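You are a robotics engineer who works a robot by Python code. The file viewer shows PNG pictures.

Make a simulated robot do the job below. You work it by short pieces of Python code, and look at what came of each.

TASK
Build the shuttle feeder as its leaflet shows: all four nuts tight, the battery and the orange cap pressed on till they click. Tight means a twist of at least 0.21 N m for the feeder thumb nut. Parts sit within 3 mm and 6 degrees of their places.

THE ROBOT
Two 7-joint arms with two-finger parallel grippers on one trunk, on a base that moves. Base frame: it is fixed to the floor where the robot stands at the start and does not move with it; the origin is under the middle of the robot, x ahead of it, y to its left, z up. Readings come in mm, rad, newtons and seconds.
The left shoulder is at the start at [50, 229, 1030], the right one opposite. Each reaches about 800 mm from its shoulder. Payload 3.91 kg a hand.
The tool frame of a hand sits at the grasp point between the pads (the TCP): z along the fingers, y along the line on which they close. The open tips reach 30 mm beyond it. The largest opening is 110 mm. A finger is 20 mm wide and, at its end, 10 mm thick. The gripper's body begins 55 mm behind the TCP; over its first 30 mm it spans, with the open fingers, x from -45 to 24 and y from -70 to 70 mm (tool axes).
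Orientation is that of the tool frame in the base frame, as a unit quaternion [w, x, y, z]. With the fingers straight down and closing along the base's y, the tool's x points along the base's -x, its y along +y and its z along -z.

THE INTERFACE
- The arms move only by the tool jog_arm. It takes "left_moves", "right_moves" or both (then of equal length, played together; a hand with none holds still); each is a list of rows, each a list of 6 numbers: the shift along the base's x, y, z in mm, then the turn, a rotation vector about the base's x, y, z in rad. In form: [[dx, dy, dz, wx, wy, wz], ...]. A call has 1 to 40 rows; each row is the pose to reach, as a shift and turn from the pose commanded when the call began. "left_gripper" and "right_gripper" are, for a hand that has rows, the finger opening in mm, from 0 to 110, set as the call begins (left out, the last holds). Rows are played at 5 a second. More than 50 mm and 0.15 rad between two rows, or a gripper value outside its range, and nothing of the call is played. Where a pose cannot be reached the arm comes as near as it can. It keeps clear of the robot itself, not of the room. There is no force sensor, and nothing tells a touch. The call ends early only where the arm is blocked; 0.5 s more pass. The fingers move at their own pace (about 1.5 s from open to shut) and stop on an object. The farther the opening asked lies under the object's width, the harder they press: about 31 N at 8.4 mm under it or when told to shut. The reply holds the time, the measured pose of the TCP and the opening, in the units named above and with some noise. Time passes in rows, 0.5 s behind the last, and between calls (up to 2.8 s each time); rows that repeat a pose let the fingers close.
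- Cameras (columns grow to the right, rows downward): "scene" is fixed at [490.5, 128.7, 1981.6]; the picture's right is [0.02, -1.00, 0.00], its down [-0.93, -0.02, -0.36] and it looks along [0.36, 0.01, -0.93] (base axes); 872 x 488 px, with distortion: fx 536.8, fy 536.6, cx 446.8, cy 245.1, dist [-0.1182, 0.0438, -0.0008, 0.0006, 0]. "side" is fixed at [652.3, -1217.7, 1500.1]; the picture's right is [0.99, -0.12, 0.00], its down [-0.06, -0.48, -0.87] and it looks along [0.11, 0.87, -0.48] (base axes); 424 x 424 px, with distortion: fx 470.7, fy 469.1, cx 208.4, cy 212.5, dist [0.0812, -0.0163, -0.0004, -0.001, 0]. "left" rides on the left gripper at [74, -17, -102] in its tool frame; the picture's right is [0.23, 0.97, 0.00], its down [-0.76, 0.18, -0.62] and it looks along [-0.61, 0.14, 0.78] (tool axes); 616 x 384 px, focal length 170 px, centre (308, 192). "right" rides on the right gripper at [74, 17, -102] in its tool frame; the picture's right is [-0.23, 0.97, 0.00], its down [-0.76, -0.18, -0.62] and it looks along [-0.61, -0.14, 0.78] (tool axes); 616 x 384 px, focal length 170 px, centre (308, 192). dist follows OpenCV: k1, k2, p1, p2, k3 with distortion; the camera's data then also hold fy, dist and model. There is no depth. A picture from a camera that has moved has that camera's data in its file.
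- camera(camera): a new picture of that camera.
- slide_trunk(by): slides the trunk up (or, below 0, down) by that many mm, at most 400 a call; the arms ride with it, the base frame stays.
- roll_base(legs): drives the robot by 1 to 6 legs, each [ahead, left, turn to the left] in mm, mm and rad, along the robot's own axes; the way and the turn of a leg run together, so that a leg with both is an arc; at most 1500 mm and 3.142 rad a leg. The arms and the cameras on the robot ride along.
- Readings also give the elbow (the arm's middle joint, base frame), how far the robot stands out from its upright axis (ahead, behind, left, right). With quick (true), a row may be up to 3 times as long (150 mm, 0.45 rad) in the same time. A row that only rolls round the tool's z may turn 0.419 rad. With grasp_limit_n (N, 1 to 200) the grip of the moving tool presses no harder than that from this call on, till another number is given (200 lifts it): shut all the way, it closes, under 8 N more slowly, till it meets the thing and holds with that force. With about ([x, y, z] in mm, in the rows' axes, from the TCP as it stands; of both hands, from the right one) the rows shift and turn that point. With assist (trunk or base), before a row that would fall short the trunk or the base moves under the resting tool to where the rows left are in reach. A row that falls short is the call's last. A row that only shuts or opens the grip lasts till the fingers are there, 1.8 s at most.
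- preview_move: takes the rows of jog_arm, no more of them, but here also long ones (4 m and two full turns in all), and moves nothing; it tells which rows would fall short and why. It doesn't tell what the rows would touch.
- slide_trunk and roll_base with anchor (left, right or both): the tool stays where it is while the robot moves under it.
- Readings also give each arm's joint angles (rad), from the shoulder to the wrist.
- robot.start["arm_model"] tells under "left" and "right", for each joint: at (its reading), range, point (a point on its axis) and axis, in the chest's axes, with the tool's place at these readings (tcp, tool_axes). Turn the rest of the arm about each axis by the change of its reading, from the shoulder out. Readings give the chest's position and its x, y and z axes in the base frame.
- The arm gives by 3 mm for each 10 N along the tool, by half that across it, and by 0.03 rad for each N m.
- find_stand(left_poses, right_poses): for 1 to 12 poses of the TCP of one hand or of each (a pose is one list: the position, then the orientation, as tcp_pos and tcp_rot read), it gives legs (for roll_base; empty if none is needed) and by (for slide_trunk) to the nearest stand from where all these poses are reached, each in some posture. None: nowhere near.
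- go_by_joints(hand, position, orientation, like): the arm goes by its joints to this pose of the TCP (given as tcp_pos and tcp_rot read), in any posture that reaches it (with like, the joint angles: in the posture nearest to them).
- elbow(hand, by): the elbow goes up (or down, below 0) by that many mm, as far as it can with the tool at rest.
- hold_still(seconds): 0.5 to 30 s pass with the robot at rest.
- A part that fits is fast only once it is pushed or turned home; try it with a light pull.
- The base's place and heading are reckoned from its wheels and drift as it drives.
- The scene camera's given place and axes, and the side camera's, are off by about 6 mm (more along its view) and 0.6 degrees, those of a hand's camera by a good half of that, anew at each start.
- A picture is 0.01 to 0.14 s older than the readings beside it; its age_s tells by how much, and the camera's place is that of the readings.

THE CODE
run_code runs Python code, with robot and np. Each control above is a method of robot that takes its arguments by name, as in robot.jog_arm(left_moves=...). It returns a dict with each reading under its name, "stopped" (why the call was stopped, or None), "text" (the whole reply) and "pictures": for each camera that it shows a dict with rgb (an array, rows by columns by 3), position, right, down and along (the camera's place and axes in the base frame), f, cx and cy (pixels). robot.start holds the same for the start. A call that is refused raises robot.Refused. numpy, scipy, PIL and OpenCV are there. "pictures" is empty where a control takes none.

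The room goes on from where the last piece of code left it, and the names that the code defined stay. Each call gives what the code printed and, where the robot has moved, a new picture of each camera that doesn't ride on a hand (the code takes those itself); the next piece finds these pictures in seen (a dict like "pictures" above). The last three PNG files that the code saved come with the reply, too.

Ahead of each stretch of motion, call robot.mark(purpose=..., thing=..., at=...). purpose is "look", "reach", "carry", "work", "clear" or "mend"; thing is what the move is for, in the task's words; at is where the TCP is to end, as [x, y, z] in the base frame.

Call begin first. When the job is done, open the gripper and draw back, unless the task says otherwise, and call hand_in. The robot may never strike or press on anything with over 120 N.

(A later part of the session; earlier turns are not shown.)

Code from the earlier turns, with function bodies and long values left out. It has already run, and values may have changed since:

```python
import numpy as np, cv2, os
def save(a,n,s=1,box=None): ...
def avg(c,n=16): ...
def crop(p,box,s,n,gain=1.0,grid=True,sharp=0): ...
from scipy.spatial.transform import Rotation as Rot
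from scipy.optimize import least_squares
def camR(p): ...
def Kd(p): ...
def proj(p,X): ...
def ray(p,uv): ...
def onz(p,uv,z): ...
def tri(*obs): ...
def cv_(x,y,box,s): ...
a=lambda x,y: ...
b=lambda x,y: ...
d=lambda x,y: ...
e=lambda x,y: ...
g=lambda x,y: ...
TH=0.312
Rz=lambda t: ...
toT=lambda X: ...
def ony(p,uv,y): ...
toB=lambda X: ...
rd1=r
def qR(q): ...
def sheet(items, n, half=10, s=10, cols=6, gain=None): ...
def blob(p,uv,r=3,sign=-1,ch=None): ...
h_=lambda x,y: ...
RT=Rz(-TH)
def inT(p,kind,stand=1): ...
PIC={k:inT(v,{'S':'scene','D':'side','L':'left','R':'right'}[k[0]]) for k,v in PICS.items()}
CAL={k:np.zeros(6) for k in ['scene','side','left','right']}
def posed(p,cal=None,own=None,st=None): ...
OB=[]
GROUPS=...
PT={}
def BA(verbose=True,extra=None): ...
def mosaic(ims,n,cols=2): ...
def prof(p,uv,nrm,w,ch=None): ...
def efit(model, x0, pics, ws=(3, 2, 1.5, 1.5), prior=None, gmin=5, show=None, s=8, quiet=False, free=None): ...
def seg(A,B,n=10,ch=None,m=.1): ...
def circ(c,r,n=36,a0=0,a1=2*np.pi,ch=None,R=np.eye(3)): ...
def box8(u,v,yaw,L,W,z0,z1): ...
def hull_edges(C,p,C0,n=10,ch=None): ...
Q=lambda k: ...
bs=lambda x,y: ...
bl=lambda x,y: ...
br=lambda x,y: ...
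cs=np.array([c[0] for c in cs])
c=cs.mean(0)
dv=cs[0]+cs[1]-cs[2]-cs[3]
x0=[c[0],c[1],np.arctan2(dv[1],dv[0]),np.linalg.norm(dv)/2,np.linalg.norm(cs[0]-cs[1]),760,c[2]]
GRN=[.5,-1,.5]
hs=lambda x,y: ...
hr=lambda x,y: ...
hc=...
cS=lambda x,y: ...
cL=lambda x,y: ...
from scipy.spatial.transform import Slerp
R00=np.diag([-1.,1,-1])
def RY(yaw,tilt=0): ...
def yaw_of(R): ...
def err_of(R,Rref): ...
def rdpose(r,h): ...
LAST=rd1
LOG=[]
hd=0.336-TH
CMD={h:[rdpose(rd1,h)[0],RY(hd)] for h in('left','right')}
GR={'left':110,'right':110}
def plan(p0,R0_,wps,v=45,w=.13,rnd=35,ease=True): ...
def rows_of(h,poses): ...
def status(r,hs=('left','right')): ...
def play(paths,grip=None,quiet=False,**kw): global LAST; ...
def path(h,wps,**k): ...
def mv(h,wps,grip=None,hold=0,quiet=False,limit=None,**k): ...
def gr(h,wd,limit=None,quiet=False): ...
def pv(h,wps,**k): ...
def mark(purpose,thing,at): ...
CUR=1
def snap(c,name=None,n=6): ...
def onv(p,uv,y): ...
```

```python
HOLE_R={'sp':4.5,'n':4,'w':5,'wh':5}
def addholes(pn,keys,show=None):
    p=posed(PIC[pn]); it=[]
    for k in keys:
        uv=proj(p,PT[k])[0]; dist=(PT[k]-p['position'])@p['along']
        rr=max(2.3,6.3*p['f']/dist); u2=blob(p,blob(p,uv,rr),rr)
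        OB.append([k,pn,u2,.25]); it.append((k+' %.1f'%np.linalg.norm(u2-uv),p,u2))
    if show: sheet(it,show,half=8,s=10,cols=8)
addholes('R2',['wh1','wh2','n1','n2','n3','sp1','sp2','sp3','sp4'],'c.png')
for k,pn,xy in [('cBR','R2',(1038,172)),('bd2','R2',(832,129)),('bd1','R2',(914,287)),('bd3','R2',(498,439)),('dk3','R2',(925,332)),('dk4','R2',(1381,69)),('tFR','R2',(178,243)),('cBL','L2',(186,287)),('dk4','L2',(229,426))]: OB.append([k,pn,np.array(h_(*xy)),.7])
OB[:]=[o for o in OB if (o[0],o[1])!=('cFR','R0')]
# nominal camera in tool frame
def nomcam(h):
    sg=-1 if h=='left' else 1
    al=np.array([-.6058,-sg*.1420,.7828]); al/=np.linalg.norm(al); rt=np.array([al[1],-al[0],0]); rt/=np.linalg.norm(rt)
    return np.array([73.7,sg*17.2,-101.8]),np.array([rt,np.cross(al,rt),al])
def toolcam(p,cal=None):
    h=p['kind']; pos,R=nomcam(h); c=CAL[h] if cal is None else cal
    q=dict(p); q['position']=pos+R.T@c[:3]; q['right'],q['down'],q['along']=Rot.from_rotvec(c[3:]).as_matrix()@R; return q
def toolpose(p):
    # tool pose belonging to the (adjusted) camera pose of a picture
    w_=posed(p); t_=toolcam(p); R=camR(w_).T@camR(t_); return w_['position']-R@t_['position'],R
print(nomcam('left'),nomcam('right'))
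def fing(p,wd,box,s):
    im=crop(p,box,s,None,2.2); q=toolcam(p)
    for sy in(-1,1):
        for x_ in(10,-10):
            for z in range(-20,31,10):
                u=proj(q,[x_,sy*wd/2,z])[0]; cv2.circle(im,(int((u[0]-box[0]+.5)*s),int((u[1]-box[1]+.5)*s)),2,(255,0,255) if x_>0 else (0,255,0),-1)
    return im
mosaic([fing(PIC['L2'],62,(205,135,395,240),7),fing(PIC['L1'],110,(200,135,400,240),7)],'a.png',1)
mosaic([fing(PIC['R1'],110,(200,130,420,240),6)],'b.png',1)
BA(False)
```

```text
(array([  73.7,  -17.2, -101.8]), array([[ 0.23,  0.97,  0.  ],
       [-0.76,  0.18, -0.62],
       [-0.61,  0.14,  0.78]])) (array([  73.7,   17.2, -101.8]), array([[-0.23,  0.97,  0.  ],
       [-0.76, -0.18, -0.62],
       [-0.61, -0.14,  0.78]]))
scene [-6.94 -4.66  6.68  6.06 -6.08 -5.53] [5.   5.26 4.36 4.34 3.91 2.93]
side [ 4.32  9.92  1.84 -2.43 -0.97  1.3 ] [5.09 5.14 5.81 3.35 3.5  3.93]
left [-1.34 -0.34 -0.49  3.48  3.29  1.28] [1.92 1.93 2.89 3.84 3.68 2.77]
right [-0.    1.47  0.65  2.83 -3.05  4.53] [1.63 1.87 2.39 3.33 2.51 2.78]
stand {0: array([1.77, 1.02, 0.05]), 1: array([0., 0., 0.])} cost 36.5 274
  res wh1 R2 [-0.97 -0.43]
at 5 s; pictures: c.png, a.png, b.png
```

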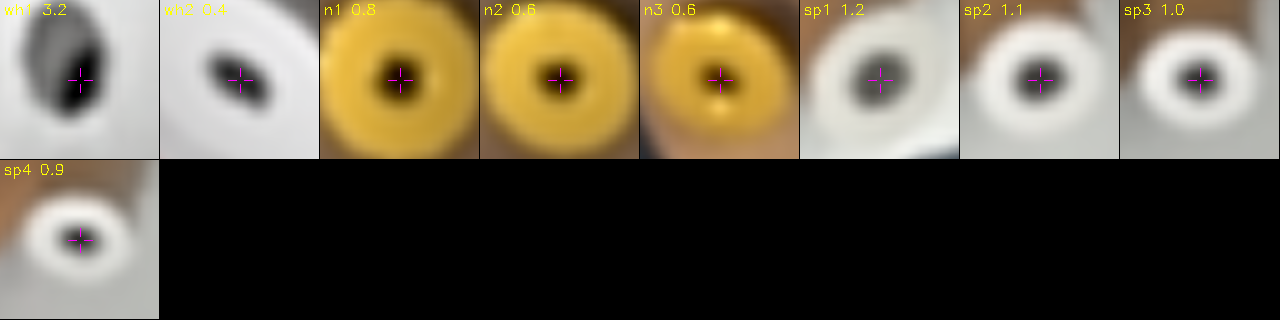

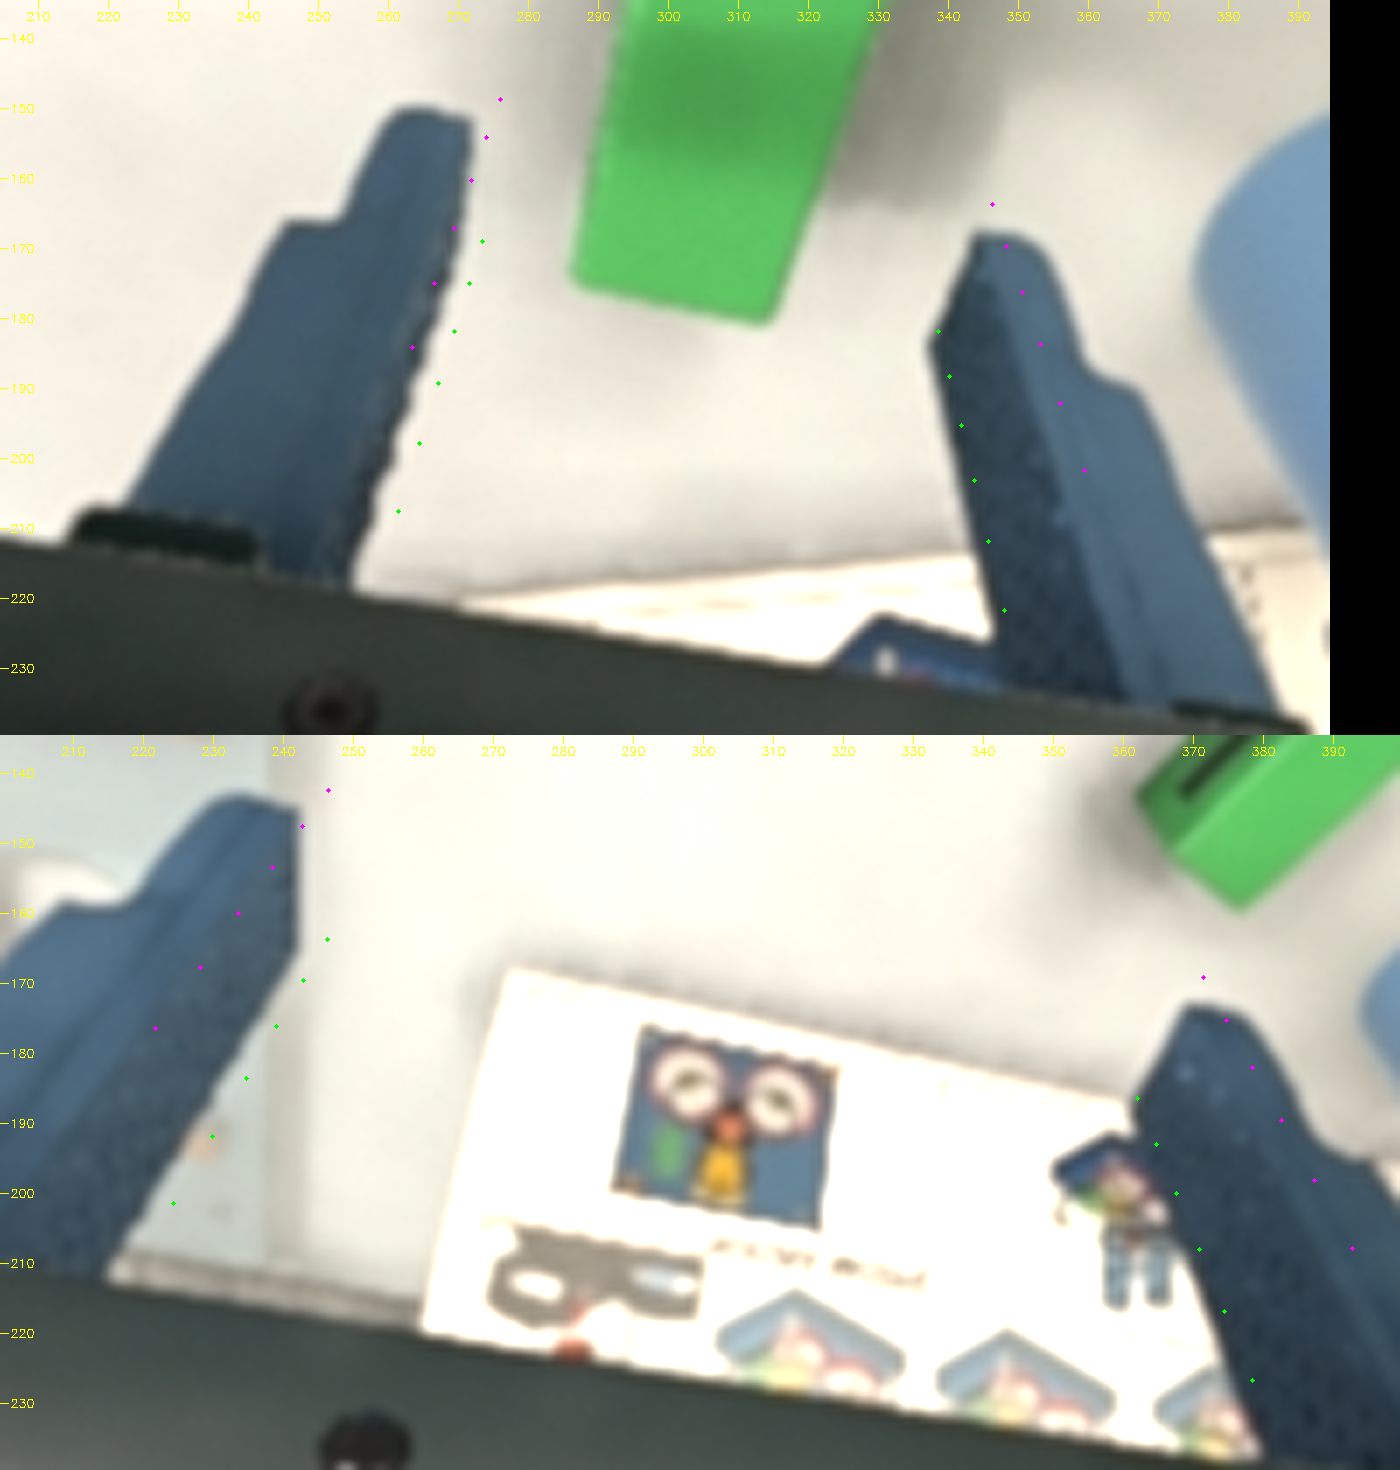

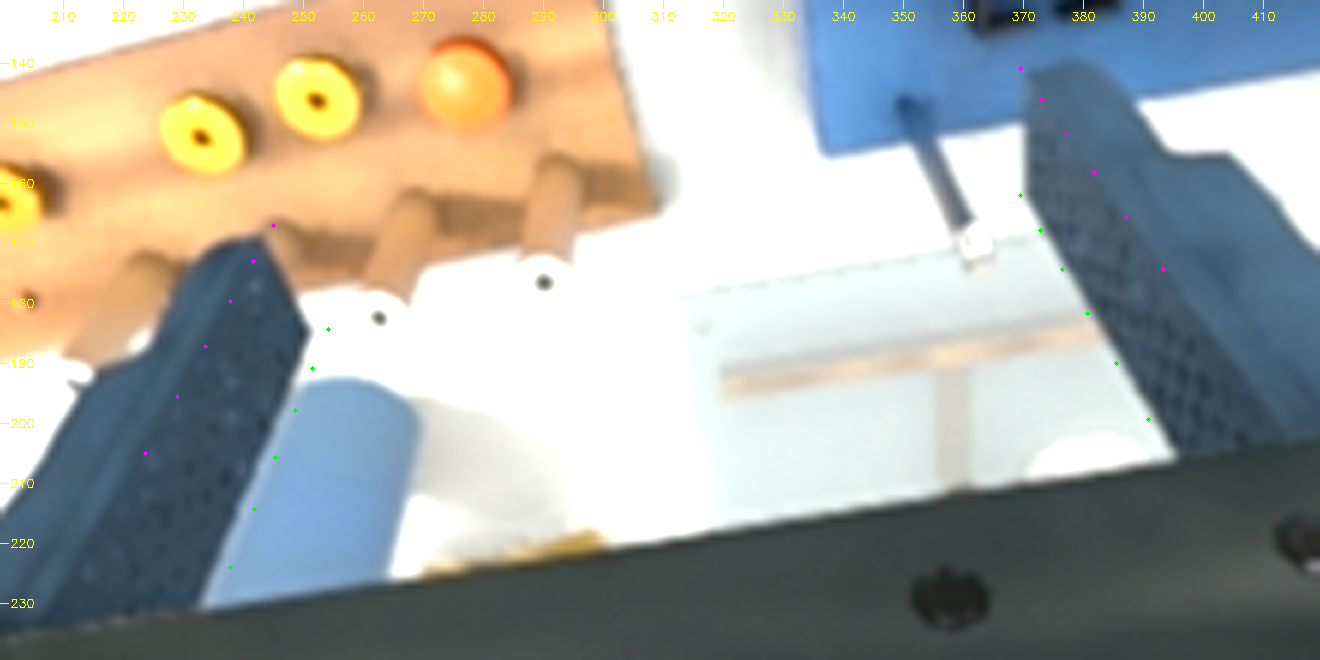

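```python
FO=[('left',(10,-31,30),(271.9,151.4)),('left',(10,31,30),(343.8,167.6)),('left',(-10,31,30),(337.1,183.8)),
('left',(10,-55,30),(242.1,144.9)),('left',(-10,-55,30),(242.1,165.9)),('left',(10,55,30),(369.1,172.8)),('left',(-10,55,30),(360.9,187.8)),
('right',(10,-55,30),(243.3,168.8)),('right',(-10,-55,30),(251.3,184.8)),('right',(10,55,30),(370.5,141.7)),('right',(-10,55,30),(370.3,161.5))]
PT['fin']=np.array([9.7,0,29.5])
def EX(X,cal):
    o=[]
    for h,P3,uv in FO:
        q=toolcam({'kind':h,'f':170.2,'cx':308.,'cy':192.},cal[2 if h=='left' else 3])
        o+=list((proj(q,[np.sign(P3[0])*9.6,P3[1],29.6])[0]-uv)/.5)
    return o
OB[:]=[o for o in OB if (o[0],o[1])!=('wh1','R2')]
for i,(s_,l_,r_,l2) in enumerate([((190,126),(252,504),(1006,430),(757,436)),((352,137),(155,420),(908,402),(686,421)),((302,478),(415,160),(1213,143),(720,277)),((127,468),(523,258),(1326,170),(803,298))]):
    for pn,uv in [('S0',bs(*s_)),('L1',bl(*l_)),('R1',br(*r_)),('L2',h_(*l2))]: OB.append(['bat%d'%i,pn,np.array(uv),.6])
GROUPS.append(['bat%d'%i for i in range(4)])
BA(True,EX)
print(np.array(EX(None,np.array([CAL[c] for c in ['scene','side','left','right']])))*.5)
x0=[960,222,-.36,68,34,761,809]
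def batm(x,p): return hull_edges(box8(*x),p,box8(*x0),8,None)
bat=efit(batm,x0,[Q('L2'),Q('L1'),Q('S0'),Q('R1')],show='a.png')
print(toolpose(PIC['L2'])[0],toolpose(PIC['R2'])[0])
```

```text
scene [-8.55 -1.89  6.58  4.58 -5.9  -5.03] [4.33 4.95 2.01 4.1  3.38 1.66]
side [ 3.69  6.59  0.72  0.58 -0.9   0.31] [4.02 4.88 4.53 3.35 2.82 3.74]
left [ 1.42 -3.14  0.53  5.73  1.52  4.29] [0.43 0.55 0.53 3.4  2.45 1.93]
right [ 1.74  0.11  1.3   4.19 -2.61  4.79] [0.4  0.54 0.6  3.06 2.01 1.65]
stand {0: array([ 0.7 ,  0.96, -2.38]), 1: array([0., 0., 0.])} cost 43.7 330
bat0 [999.5  228.66 804.89] [1.17 0.92 1.39]
bat1 [986.07 196.91 804.93] [1.11 0.94 1.39]
bat2 [923.72 222.33 804.89] [0.86 0.83 1.39]
bat3 [935.71 253.69 804.88] [0.94 0.91 1.4 ]
bd1 [ 940.37 -329.86  760.75] [1.24 1.01 1.38]
bd2 [ 821.53 -337.67  760.77] [1.04 0.93 1.38]
bd3 [ 839.99 -717.06  760.77] [1.48 1.82 1.38]
cBL [898.67  33.28 818.92] [0.79 0.88 0.99]
cBR [ 897.8  -264.43  818.92] [0.9  0.79 0.99]
cFL [642.66  32.32 818.91] [1.28 1.42 1.  ]
cFR [ 642.09 -263.45  818.93] [1.32 1.5  1.  ]
carhub [803.72 224.33 795.09] [0.98 1.59 3.  ]
chH2 [1163.37 -468.32  772.02] [2.33 2.4  2.8 ]
dk3 [ 975.11 -338.18  773.87] [1.24 1.04 1.16]
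dk4 [975.8  -78.26 773.89] [0.98 0.92 1.15]
n1 [ 857.6  -445.63  779.08] [0.95 0.84 1.26]
n2 [ 863.12 -495.63  779.04] [1.02 0.96 1.26]
n3 [ 872.86 -588.39  779.06] [1.14 1.22 1.26]
n4 [ 874.26 -644.84  779.07] [1.22 1.39 1.26]
pinB [ 852.28 -115.07  831.21] [1.09 1.1  1.47]
pinF [ 807.61 -115.13  831.21] [0.96 1.01 1.46]
sp1 [ 913.24 -366.72  844.07] [0.88 0.67 1.17]
sp2 [ 916.24 -428.93  844.06] [0.95 0.77 1.17]
sp3 [ 918.91 -490.96  844.08] [1.03 0.93 1.17]
sp4 [ 921.9  -553.21  844.08] [1.11 1.1  1.17]
tFR [ 598.7  -753.46  756.51] [1.73 2.99 2.68]
w1 [ 925.93 -692.65  776.32] [1.34 1.55 1.35]
w2 [ 873.26 -697.15  776.34] [1.28 1.54 1.35]
wh1 [ 743.18 -394.26  792.45] [0.85 0.77 1.24]
wh2 [ 728.34 -664.72  792.46] [1.18 1.46 1.24]
{'L0': [0.1, -0.3, -0.0, -0.1, -0.1, -0.2], 'L1': [0.3, 0.3, 0.8, -0.1, -0.5, 0.6], 'L2': [-0.1, -0.2, -0.1, -0.2, 0.0, -0.1], 'R0': [-0.1, 0.3, 0.2, 0.5, -0.1, 0.5], 'R1': [0.1, 0.0, 0.3, -0.1, -0.4, -0.6], 'R2': [-0.3, -0.1, -1.4, -0.4, 0.8, 0.5]}
[ 0.45  0.02  0.12 -0.78 -0.54  0.39  0.06  0.02  0.18 -0.43  0.29 -0.5  -0.55  1.11 -0.6  -0.59  0.61  0.46 -0.05 -0.26  0.13  0.92]
fit [961.278, 225.254, -0.381, 68.917, 35.105, 757.965, 804.95] sd [0.1  0.09 0.   0.18 0.21 0.27 0.22] n 192 med px 0.19
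[959.3  224.91 872.05] [ 849.99 -431.4   989.45]
at 5 s; pictures: a.png
```

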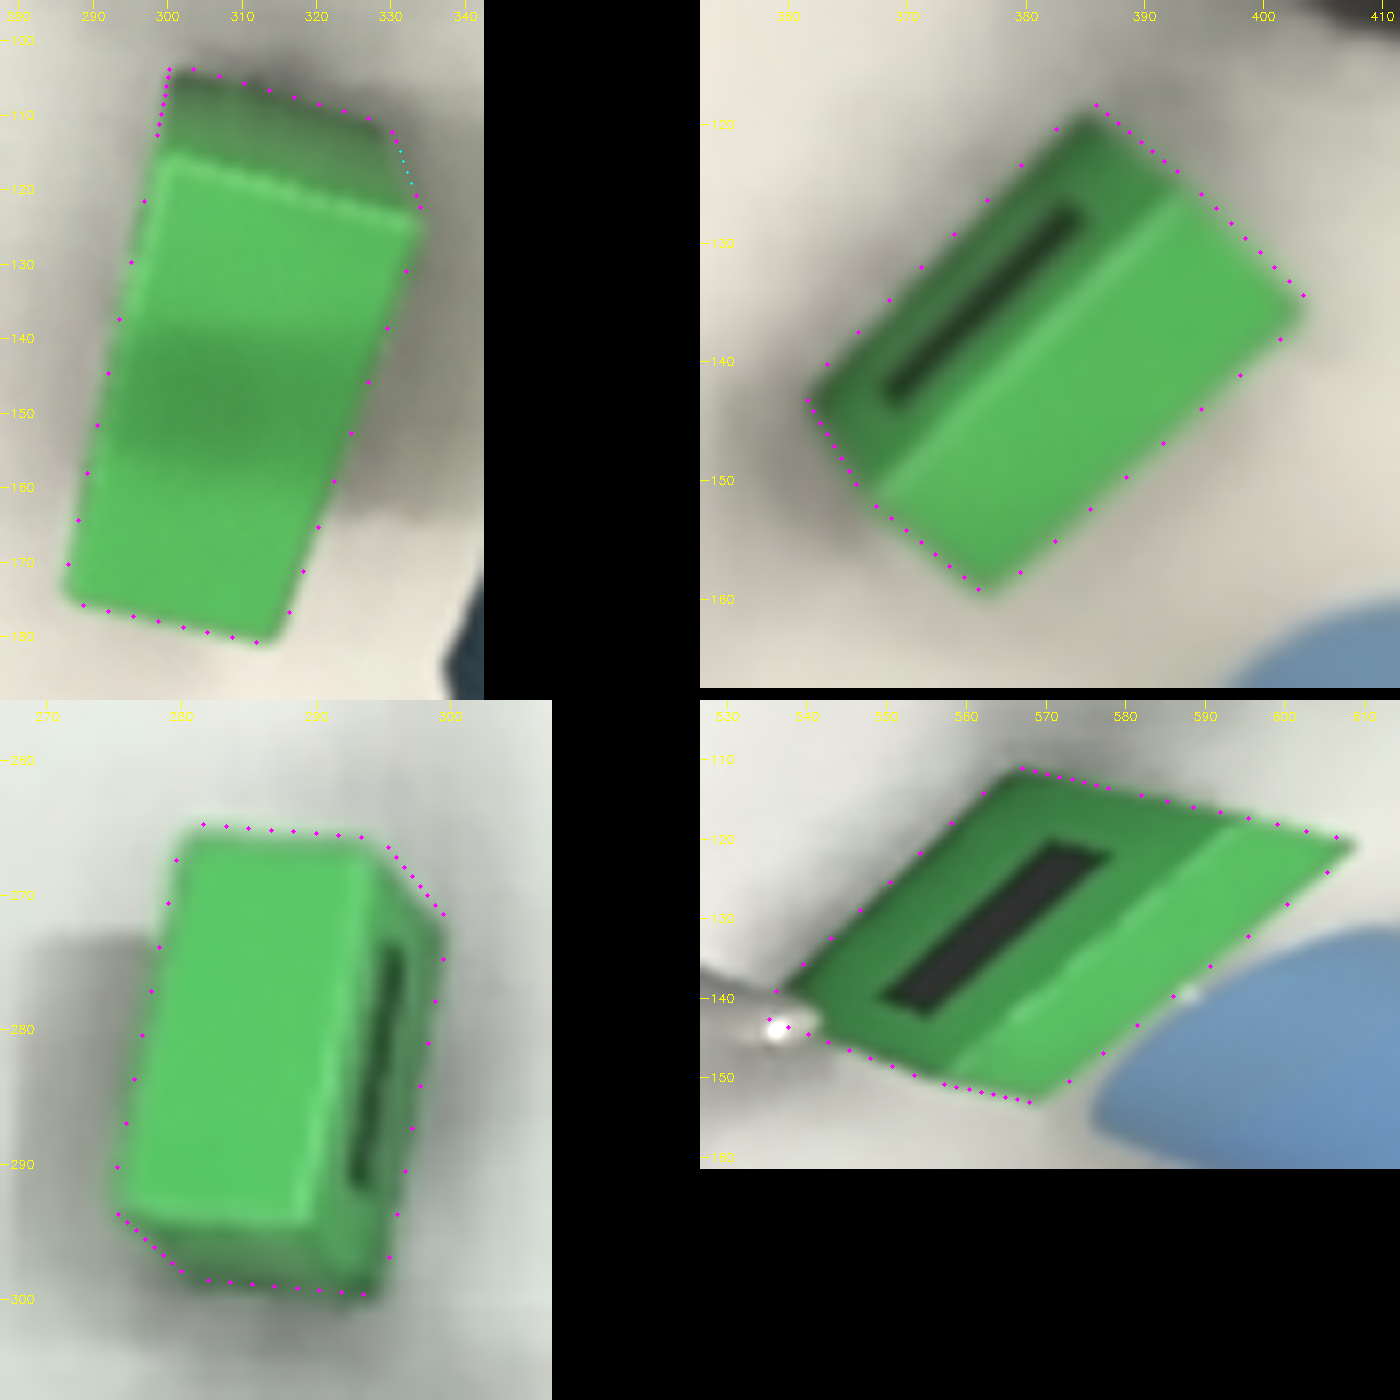

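```python
def estpose(h,pics=()):
    ps=[rdpose(LAST,h)]; ws=[1.]
    for p in pics: ps.append(toolpose(p)); ws.append(2. if 'own' in p else 1.)
    return np.average([q[0] for q in ps],0,ws),Rot.from_matrix(np.array([q[1] for q in ps])).mean(ws).as_matrix()
def anchor(h,pics=(),k=1.,kr=None):
    p,R=estpose(h,pics); dp=p-CMD[h][0]; dr=err_of(R,CMD[h][1]); print('anchor',h,dp,dr*1e3)
    CMD[h]=[CMD[h][0]+k*dp,Rot.from_rotvec((k if kr is None else kr)*dr).as_matrix()@CMD[h][1]]
anchor('left',[PIC['L2']],kr=.5); anchor('right',[PIC['R2']],kr=.7)
mark('reach','battery',[961.3,225.3,806])
mv('left',[([961.3,225.3,850],RY(-.381)),([961.3,225.3,806],None,25)])
gr('left',0)
snap('left','L3')
crop(PIC['L3'],(200,90,420,250),5,'a.png',1.5)
```

```text
anchor left [ 0.37  2.16 -2.37] [-0.59  2.32 -1.81]
anchor right [-0.16 -1.33 -0.53] [ 3.68 -0.09 -1.33]
L pos [961.15 224.92 806.3 ] d [-0.15 -0.38  0.3 ] yaw -0.378 rerr [-2.6 -1.2  3. ] w 61.5 J [1.504, 0.848, -1.588, 1.175, 1.559, -1.489, -0.075] elb [ 668.  292. 1018.]
t 6.0 chest [ 409.26 -159.63 1034.  ] stopped None
L pos [961.11 225.14 806.3 ] d [-0.19 -0.16  0.3 ] yaw -0.378 rerr [-2.6 -1.2  3. ] w 35.7 J [1.504, 0.85, -1.587, 1.176, 1.559, -1.489, -0.075] elb [ 668.  292. 1018.]
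t 7.1 chest [ 409.38 -159.57 1033.9 ] stopped None
at 7 s; pictures: scene, side, a.png
```

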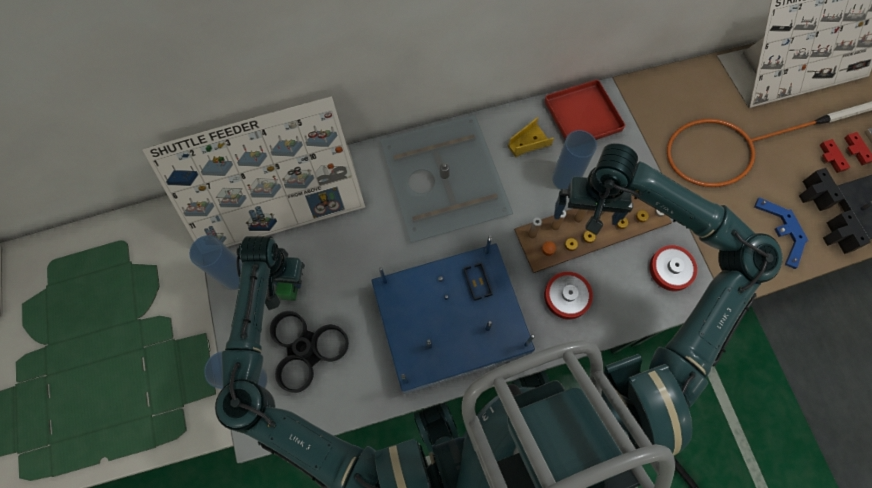

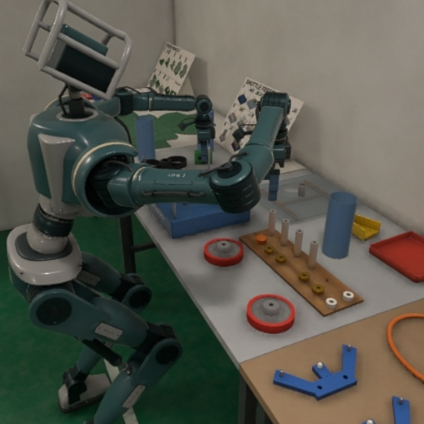

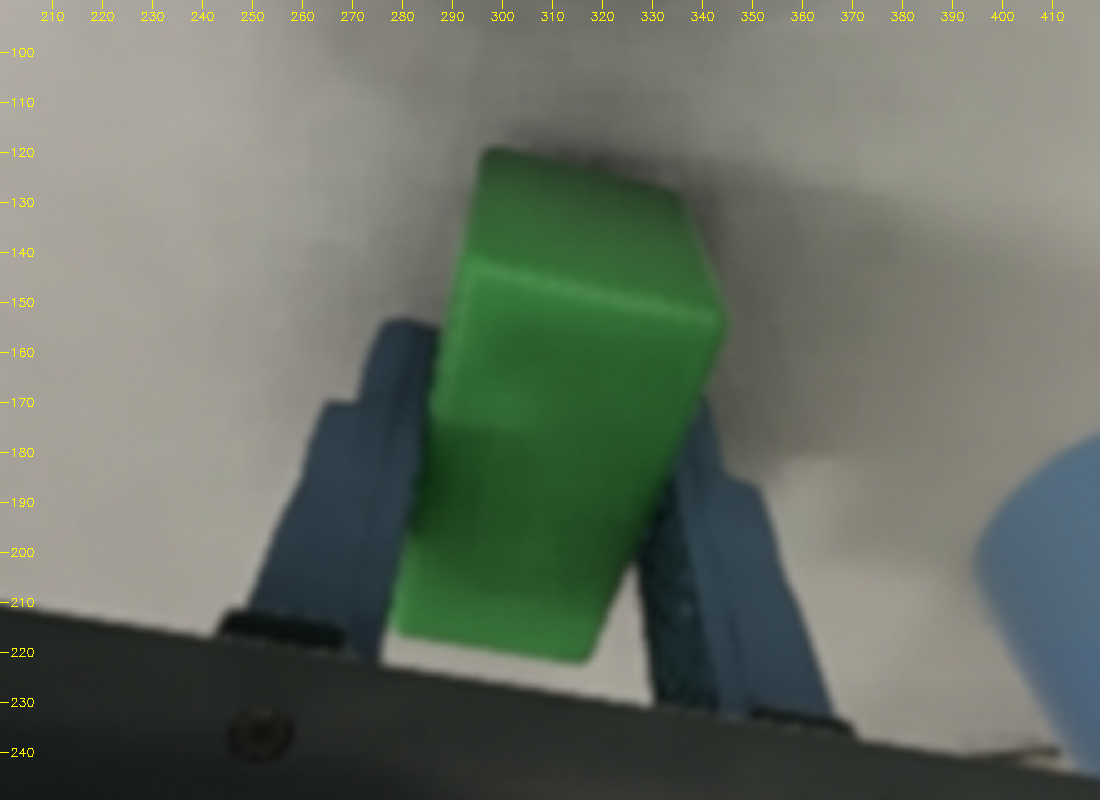

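```python
mark('carry','battery',[821.5,-193,868])
mv('left',[([958,215,990],RY(-.3)),([835,-150,990],RY(0)),([821.5,-193,925],RY(0))],rnd=60)
snap('left','L4'); snap('right','R4')
crop(PIC['L4'],(0,0,616,260),2.4,'a.png',1.5)
crop(PIC['L4'],(240,70,400,230),7,'b.png',1.8)
```

```text
L pos [ 819.91 -193.74  928.2 ] d [-1.59 -0.74  3.2 ] yaw 0.005 rerr [4.3 1.4 5.2] w 35.7 J [1.777, 0.133, -1.548, 1.574, 1.775, -1.623, 1.429] elb [ 760.  100. 1098.]
t 11.0 chest [ 409.95 -159.12 1036.  ] stopped None
at 11 s; pictures: scene, side, a.png, b.png
```

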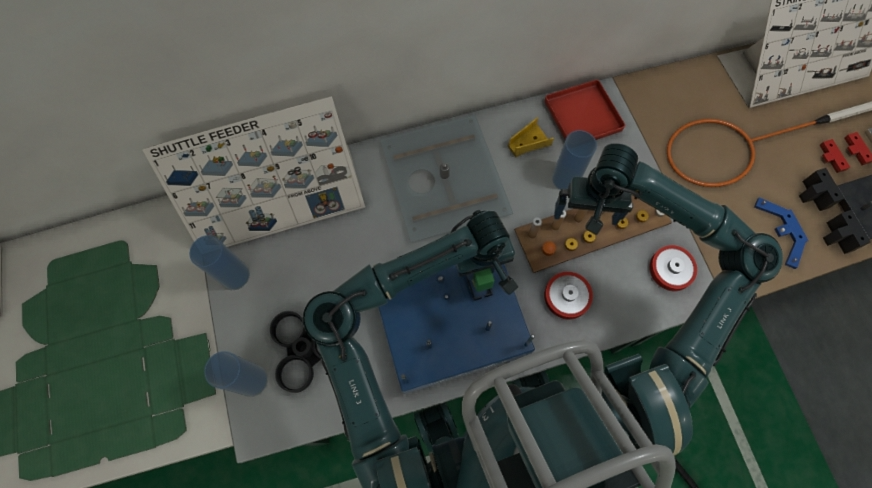

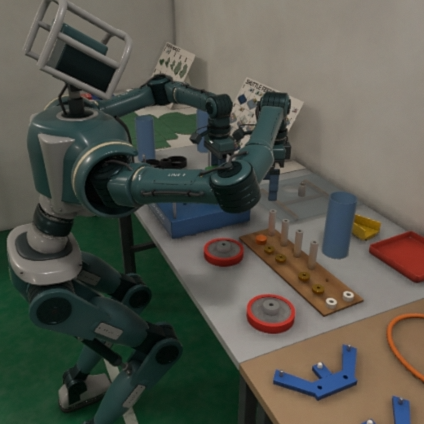

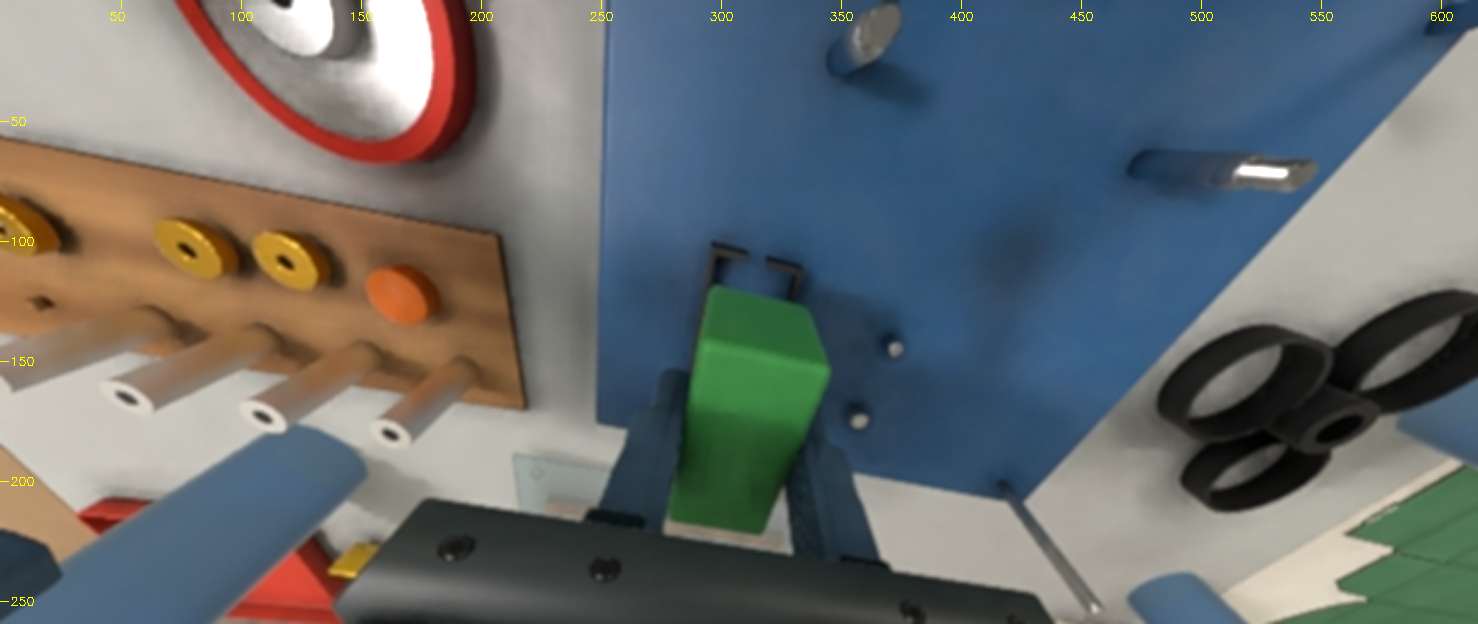

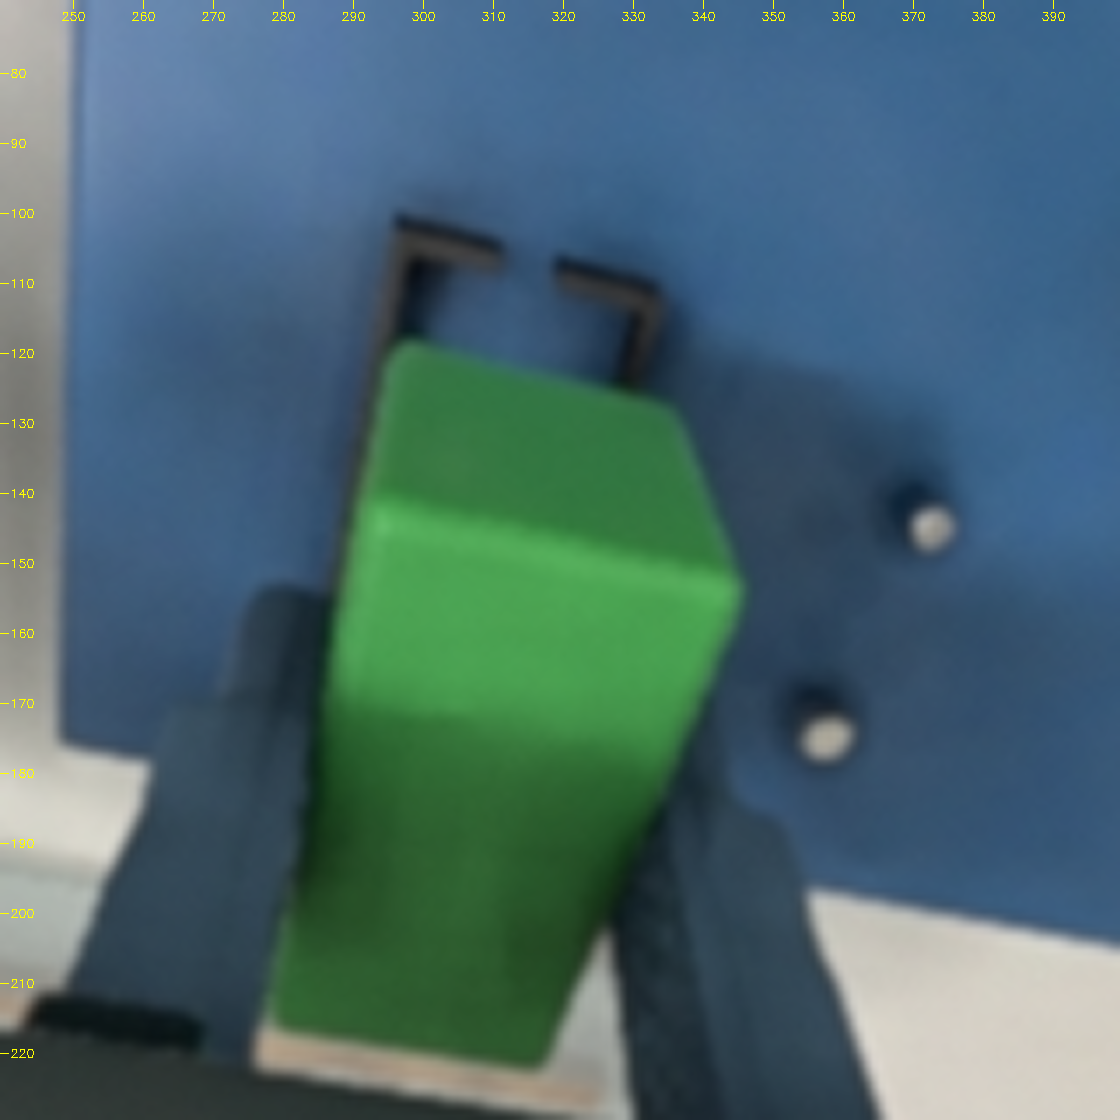

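```python
addholes('L4',['n1','n2','sp1','sp2','sp3'],'c.png')
k4=lambda x,y:cv_(x,y,(240,70),7)
for k,uv,sg in [('cBR',k4(57,743),.4),('cBL',h_(1025,502),.5),('bd2',h_(497,235),.5),('bd1',h_(527,410),.7),('dk3',h_(513,453),.6),('pinF',k4(931,528),.4),('pinB',k4(827,739),.4)]: OB.append([k,'L4',np.array(uv),sg])
BA(False,EX)
print({k:PT[k] for k in ['cBR','cBL','cFR','cFL','pinF','pinB']})
def rect(u,v,yaw,L,W,z): return box8(u,v,yaw,L,W,z,z)[:4]
def holder(x,p):
    u,v,yaw,L,W,z0,z1=x; C=box8(u,v,yaw,L,W,z0,z1); out=[]
    cam=Rz(-yaw)@(p['position']-[u,v,0])
    for i,(nrm,half) in enumerate([((0,1),W/2),((-1,0),L/2),((0,-1),W/2),((1,0),L/2)]):
        k=0 if cam[0]*nrm[0]+cam[1]*nrm[1]>half else 4
        A,B=C[k+i],C[k+(i+1)%4]
        if p.get('occ') and i in(0,3): 
            if i==0: out.append(seg(B,B+(A-B)*.15,4,[1,0,-1.]))
            continue
        if i%2==0: out.append(seg(A,B if not p.get('occ') else A+(B-A)*.35,10,[1,0,-1.]))
        else: out+= [seg(A,A+(B-A)*.36,4,[1,0,-1.],.2),seg(B+(A-B)*.36,B,4,[1,0,-1.],.2)]
    return out
def holder2(x,p): return [(a_,b_,[0,0,1.] ) for a_,b_,c_ in holder(x,p)]
q4=Q('L4'); q4['occ']=1
def signed(model,sgn):
    return lambda x,p:[(a_,b_,np.array(c_)*sgn) for a_,b_,c_ in model(x,p)]
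hol=efit(signed(holder2,-1),[821.5,-193,0,78,44,819,829],[Q('S0'),Q('R1'),q4,Q('D0')],show='a.png',prior=[9,9,.1,9,9,.3,5])
tq=toolcam(PIC['L4'])
def bath(x,p):
    C=box8(x[0],x[1],x[2],x[3],x[4],x[5],x[6])  # tool frame; z0 top, z1 bottom
    return [seg(C[7],C[4],10),seg(C[4],C[0],8),seg(C[3],C[7],8),seg(C[0],C[1],10),seg(C[1],C[2],10),seg(C[2],C[3],12)]
bh=efit(bath,[0,0,0,70,36,1,49],[tq],show='b.png',prior=[5,2,.05,3,.2,3,1])
print(toolpose(PIC['L4'])[0],err_of(toolpose(PIC['L4'])[1],RY(0))*1e3)
```

```text
scene [-7.64 -2.68  7.21  5.35 -4.91 -5.07] [4.01 4.82 1.97 3.98 3.15 1.6 ]
side [ 3.4   7.19  2.45 -0.11 -0.98  0.6 ] [3.87 4.84 4.36 3.33 2.75 3.49]
left [ 1.53 -2.95  0.42  4.65  2.59  2.61] [0.36 0.45 0.51 2.72 1.97 1.7 ]
right [ 1.7   0.2   1.38  3.43 -3.21  4.58] [0.39 0.52 0.57 2.87 1.91 1.61]
stand {0: array([ 1.7 ,  0.64, -0.28]), 1: array([0., 0., 0.])} cost 51.1 360
{'cBR': array([ 897.46, -263.94,  819.18]), 'cBL': array([897.85,  33.98, 819.17]), 'cFR': array([ 642.19, -263.09,  819.19]), 'cFL': array([642.82,  32.51, 819.17]), 'pinF': array([ 808.02, -114.84,  831.7 ]), 'pinB': array([ 852.42, -114.69,  831.7 ])}
fit [822.01, -192.872, -0.003, 75.833, 41.529, 819.819, 831.16] sd [0.15 0.17 0.   0.31 0.39 0.38 0.47] n 126 med px 0.15
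fit [-0.398, 0.173, 0.008, 68.533, 35.907, 0.793, 50.856] sd [0.59 0.14 0.   0.75 0.24 0.84 1.27] n 57 med px 0.12
[ 820.15 -193.09  927.56] [ 2.89 -0.41  2.21]
at 11 s; pictures: c.png, a.png, b.png
```

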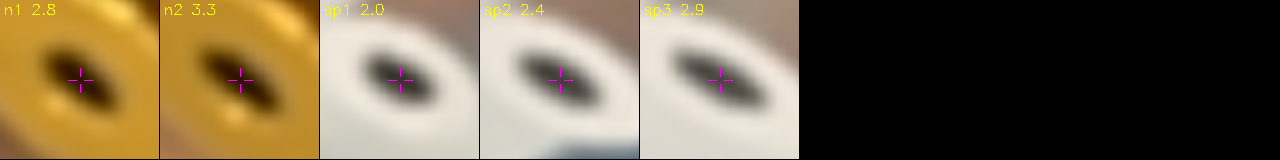

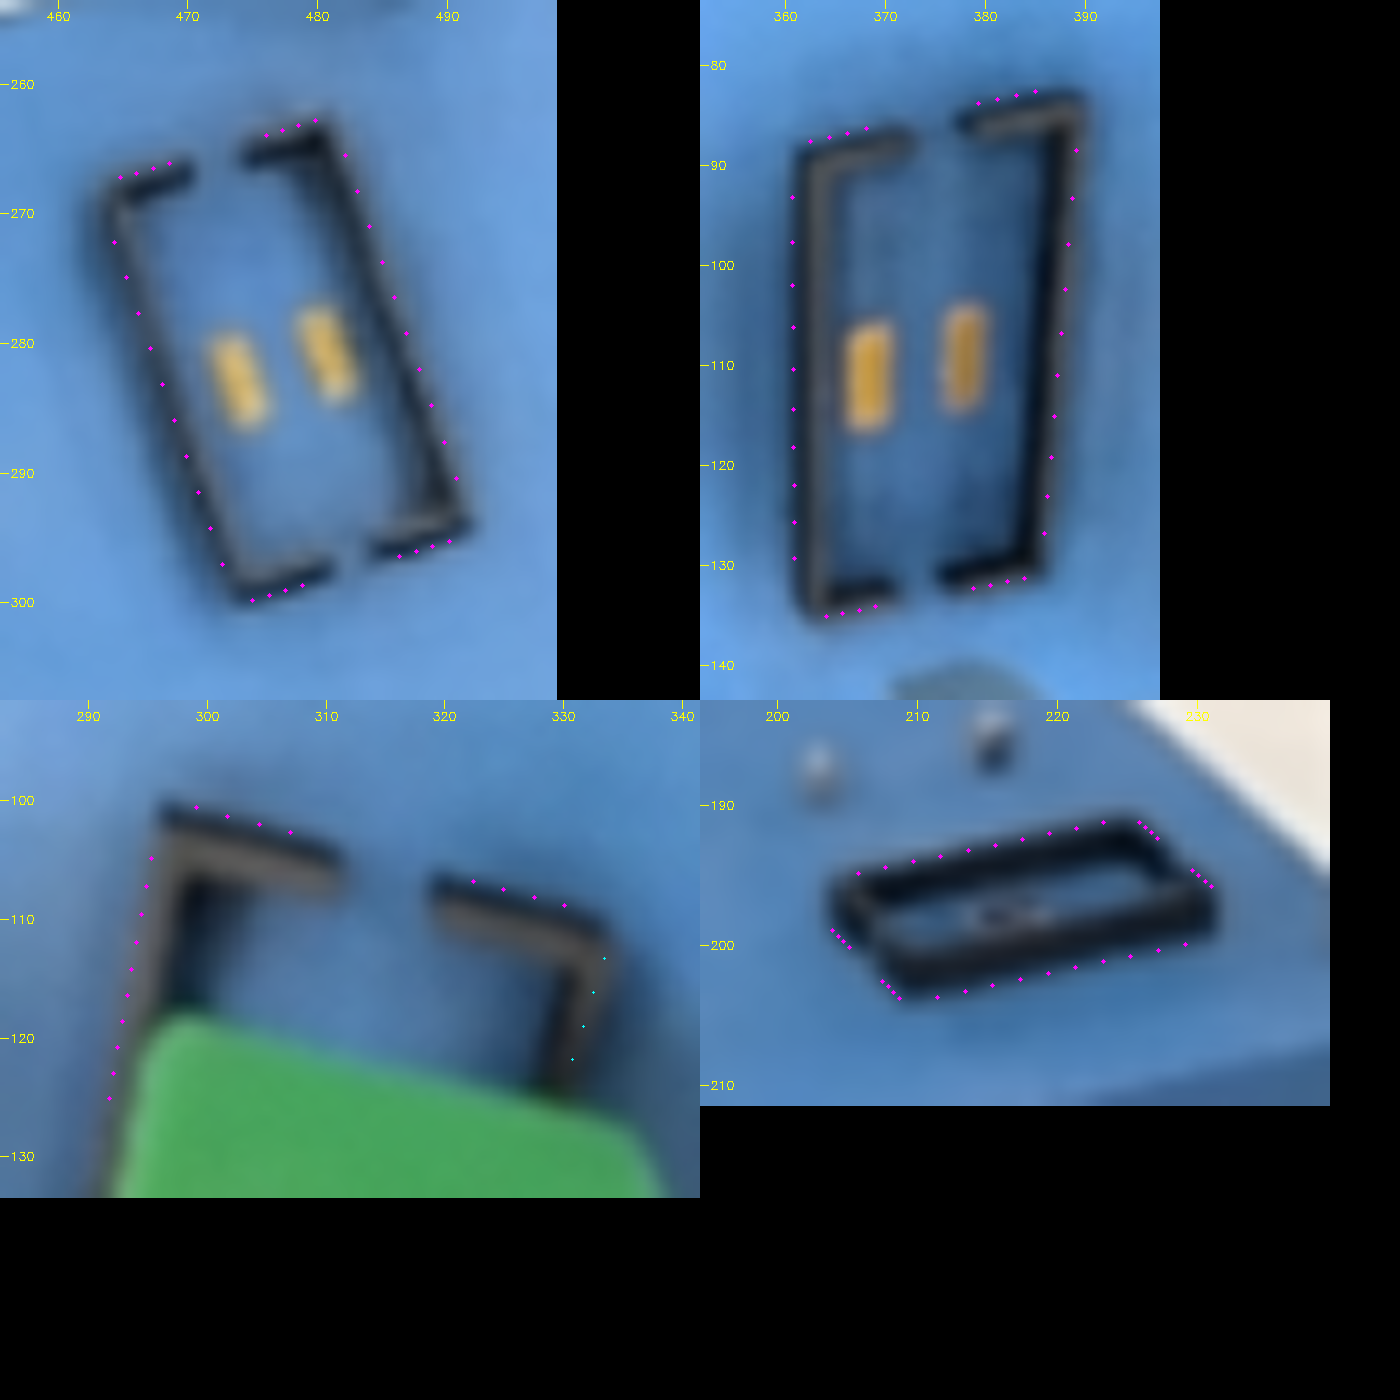

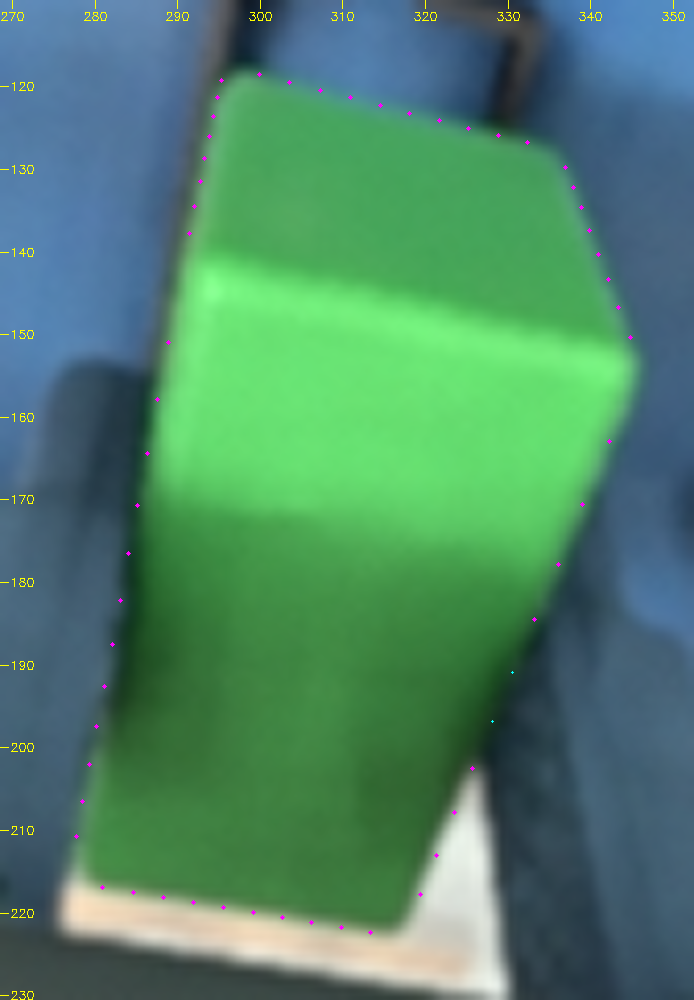

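```python
anchor('left',[PIC['L4']])
mv('left',[([821.7,-193.0,885],RY(0))],v=25)
snap('left','L5')
q5=Q('L5'); q5['occ']=1
crop(PIC['L5'],(270,95,390,215),9,'a.png',2.2)
print(toolpose(PIC['L5'])[0],err_of(toolpose(PIC['L5'])[1],RY(0))*1e3)
```

```text
anchor left [-1.43 -0.3   2.77] [3.35 0.17 3.19]
L pos [ 824.17 -195.21  885.5 ] d [ 2.47 -2.21  0.5 ] yaw -0.007 rerr [-5.6  2.9 -6.7] w 35.7 J [1.702, 0.138, -1.595, 1.595, 1.702, -1.557, 1.426] elb [ 763.  102. 1076.]
t 12.0 chest [ 409.95 -159.12 1036.  ] stopped None
[ 822.95 -193.49  884.86] [-2.89 -0.08 -3.88]
at 12 s; pictures: scene, side, a.png
```

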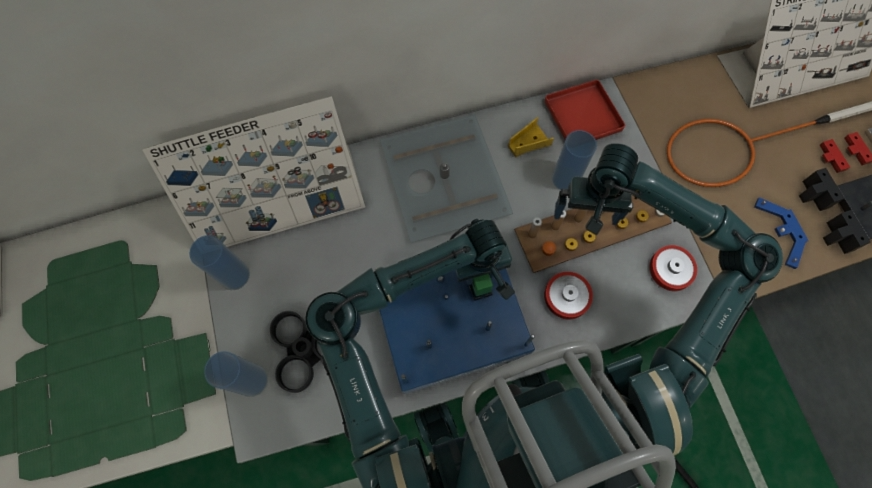

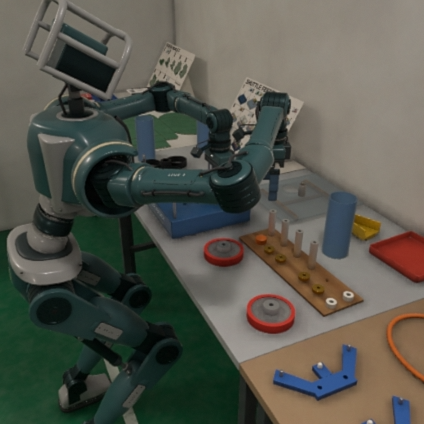

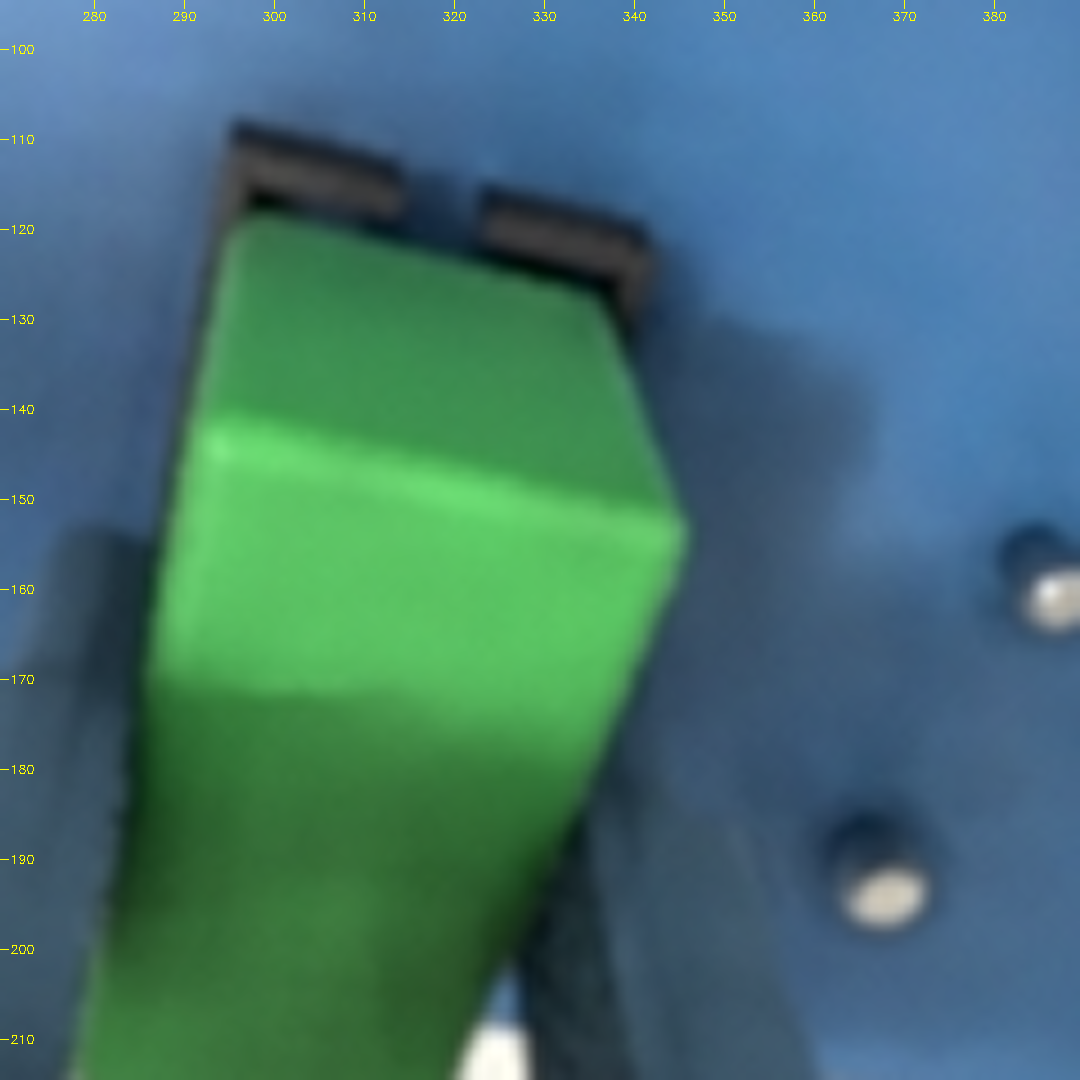

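```python
k5=lambda x,y:cv_(x,y,(270,95),9)
crop(PIC['L5'],(0,0,616,260),2.4,'a.png',1.5)
addholes('L5',['n1','n2','sp1','sp2'],'c.png')
OB.append(['pinB','L5',np.array(k5(887,897)),.4]); OB.append(['pinF','L5',np.array(k5(1060,599)),.5])
BA(False,EX)
q5=Q('L5')
def hfront(x,p):
    C=box8(x[0],x[1],x[2],75.8,x[3],819.5,831); ch=[0,0,-1.]
    A,B=C[1],C[2]
    return [seg(A,A+(B-A)*.36,5,ch,.2),seg(B+(A-B)*.36,B,5,ch,.2),seg(C[6],C[6]+(C[7]-C[6])*.3,8,ch),seg(C[5]+(C[4]-C[5])*.09,C[5],4,None,.2)]
hf=efit(hfront,[822,-193,0,42],[q5],show='b.png',prior=[5,5,.05,1])
print(toolpose(PIC['L5'])[0],err_of(toolpose(PIC['L5'])[1],RY(0))*1e3)
```

```text
scene [-7.72 -2.78  7.39  5.37 -4.95 -5.2 ] [3.97 4.8  1.96 3.95 3.13 1.57]
side [ 3.27  7.39  2.48 -0.32 -1.09  0.47] [3.83 4.84 4.33 3.33 2.73 3.43]
left [ 1.53 -2.94  0.42  4.51  2.52  3.32] [0.35 0.44 0.51 2.63 1.91 1.64]
right [ 1.7   0.22  1.38  3.32 -3.25  4.42] [0.39 0.51 0.56 2.8  1.88 1.59]
stand {0: array([ 1.87,  0.9 , -1.11]), 1: array([0., 0., 0.])} cost 53.1 378
fit [822.359, -193.447, -0.004, 40.281] sd [0.08 0.22 0.01 0.23] n 21 med px 0.07
[ 822.59 -193.64  884.79] [-3.79  0.1  -2.92]
at 12 s; pictures: a.png, c.png, b.png
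```

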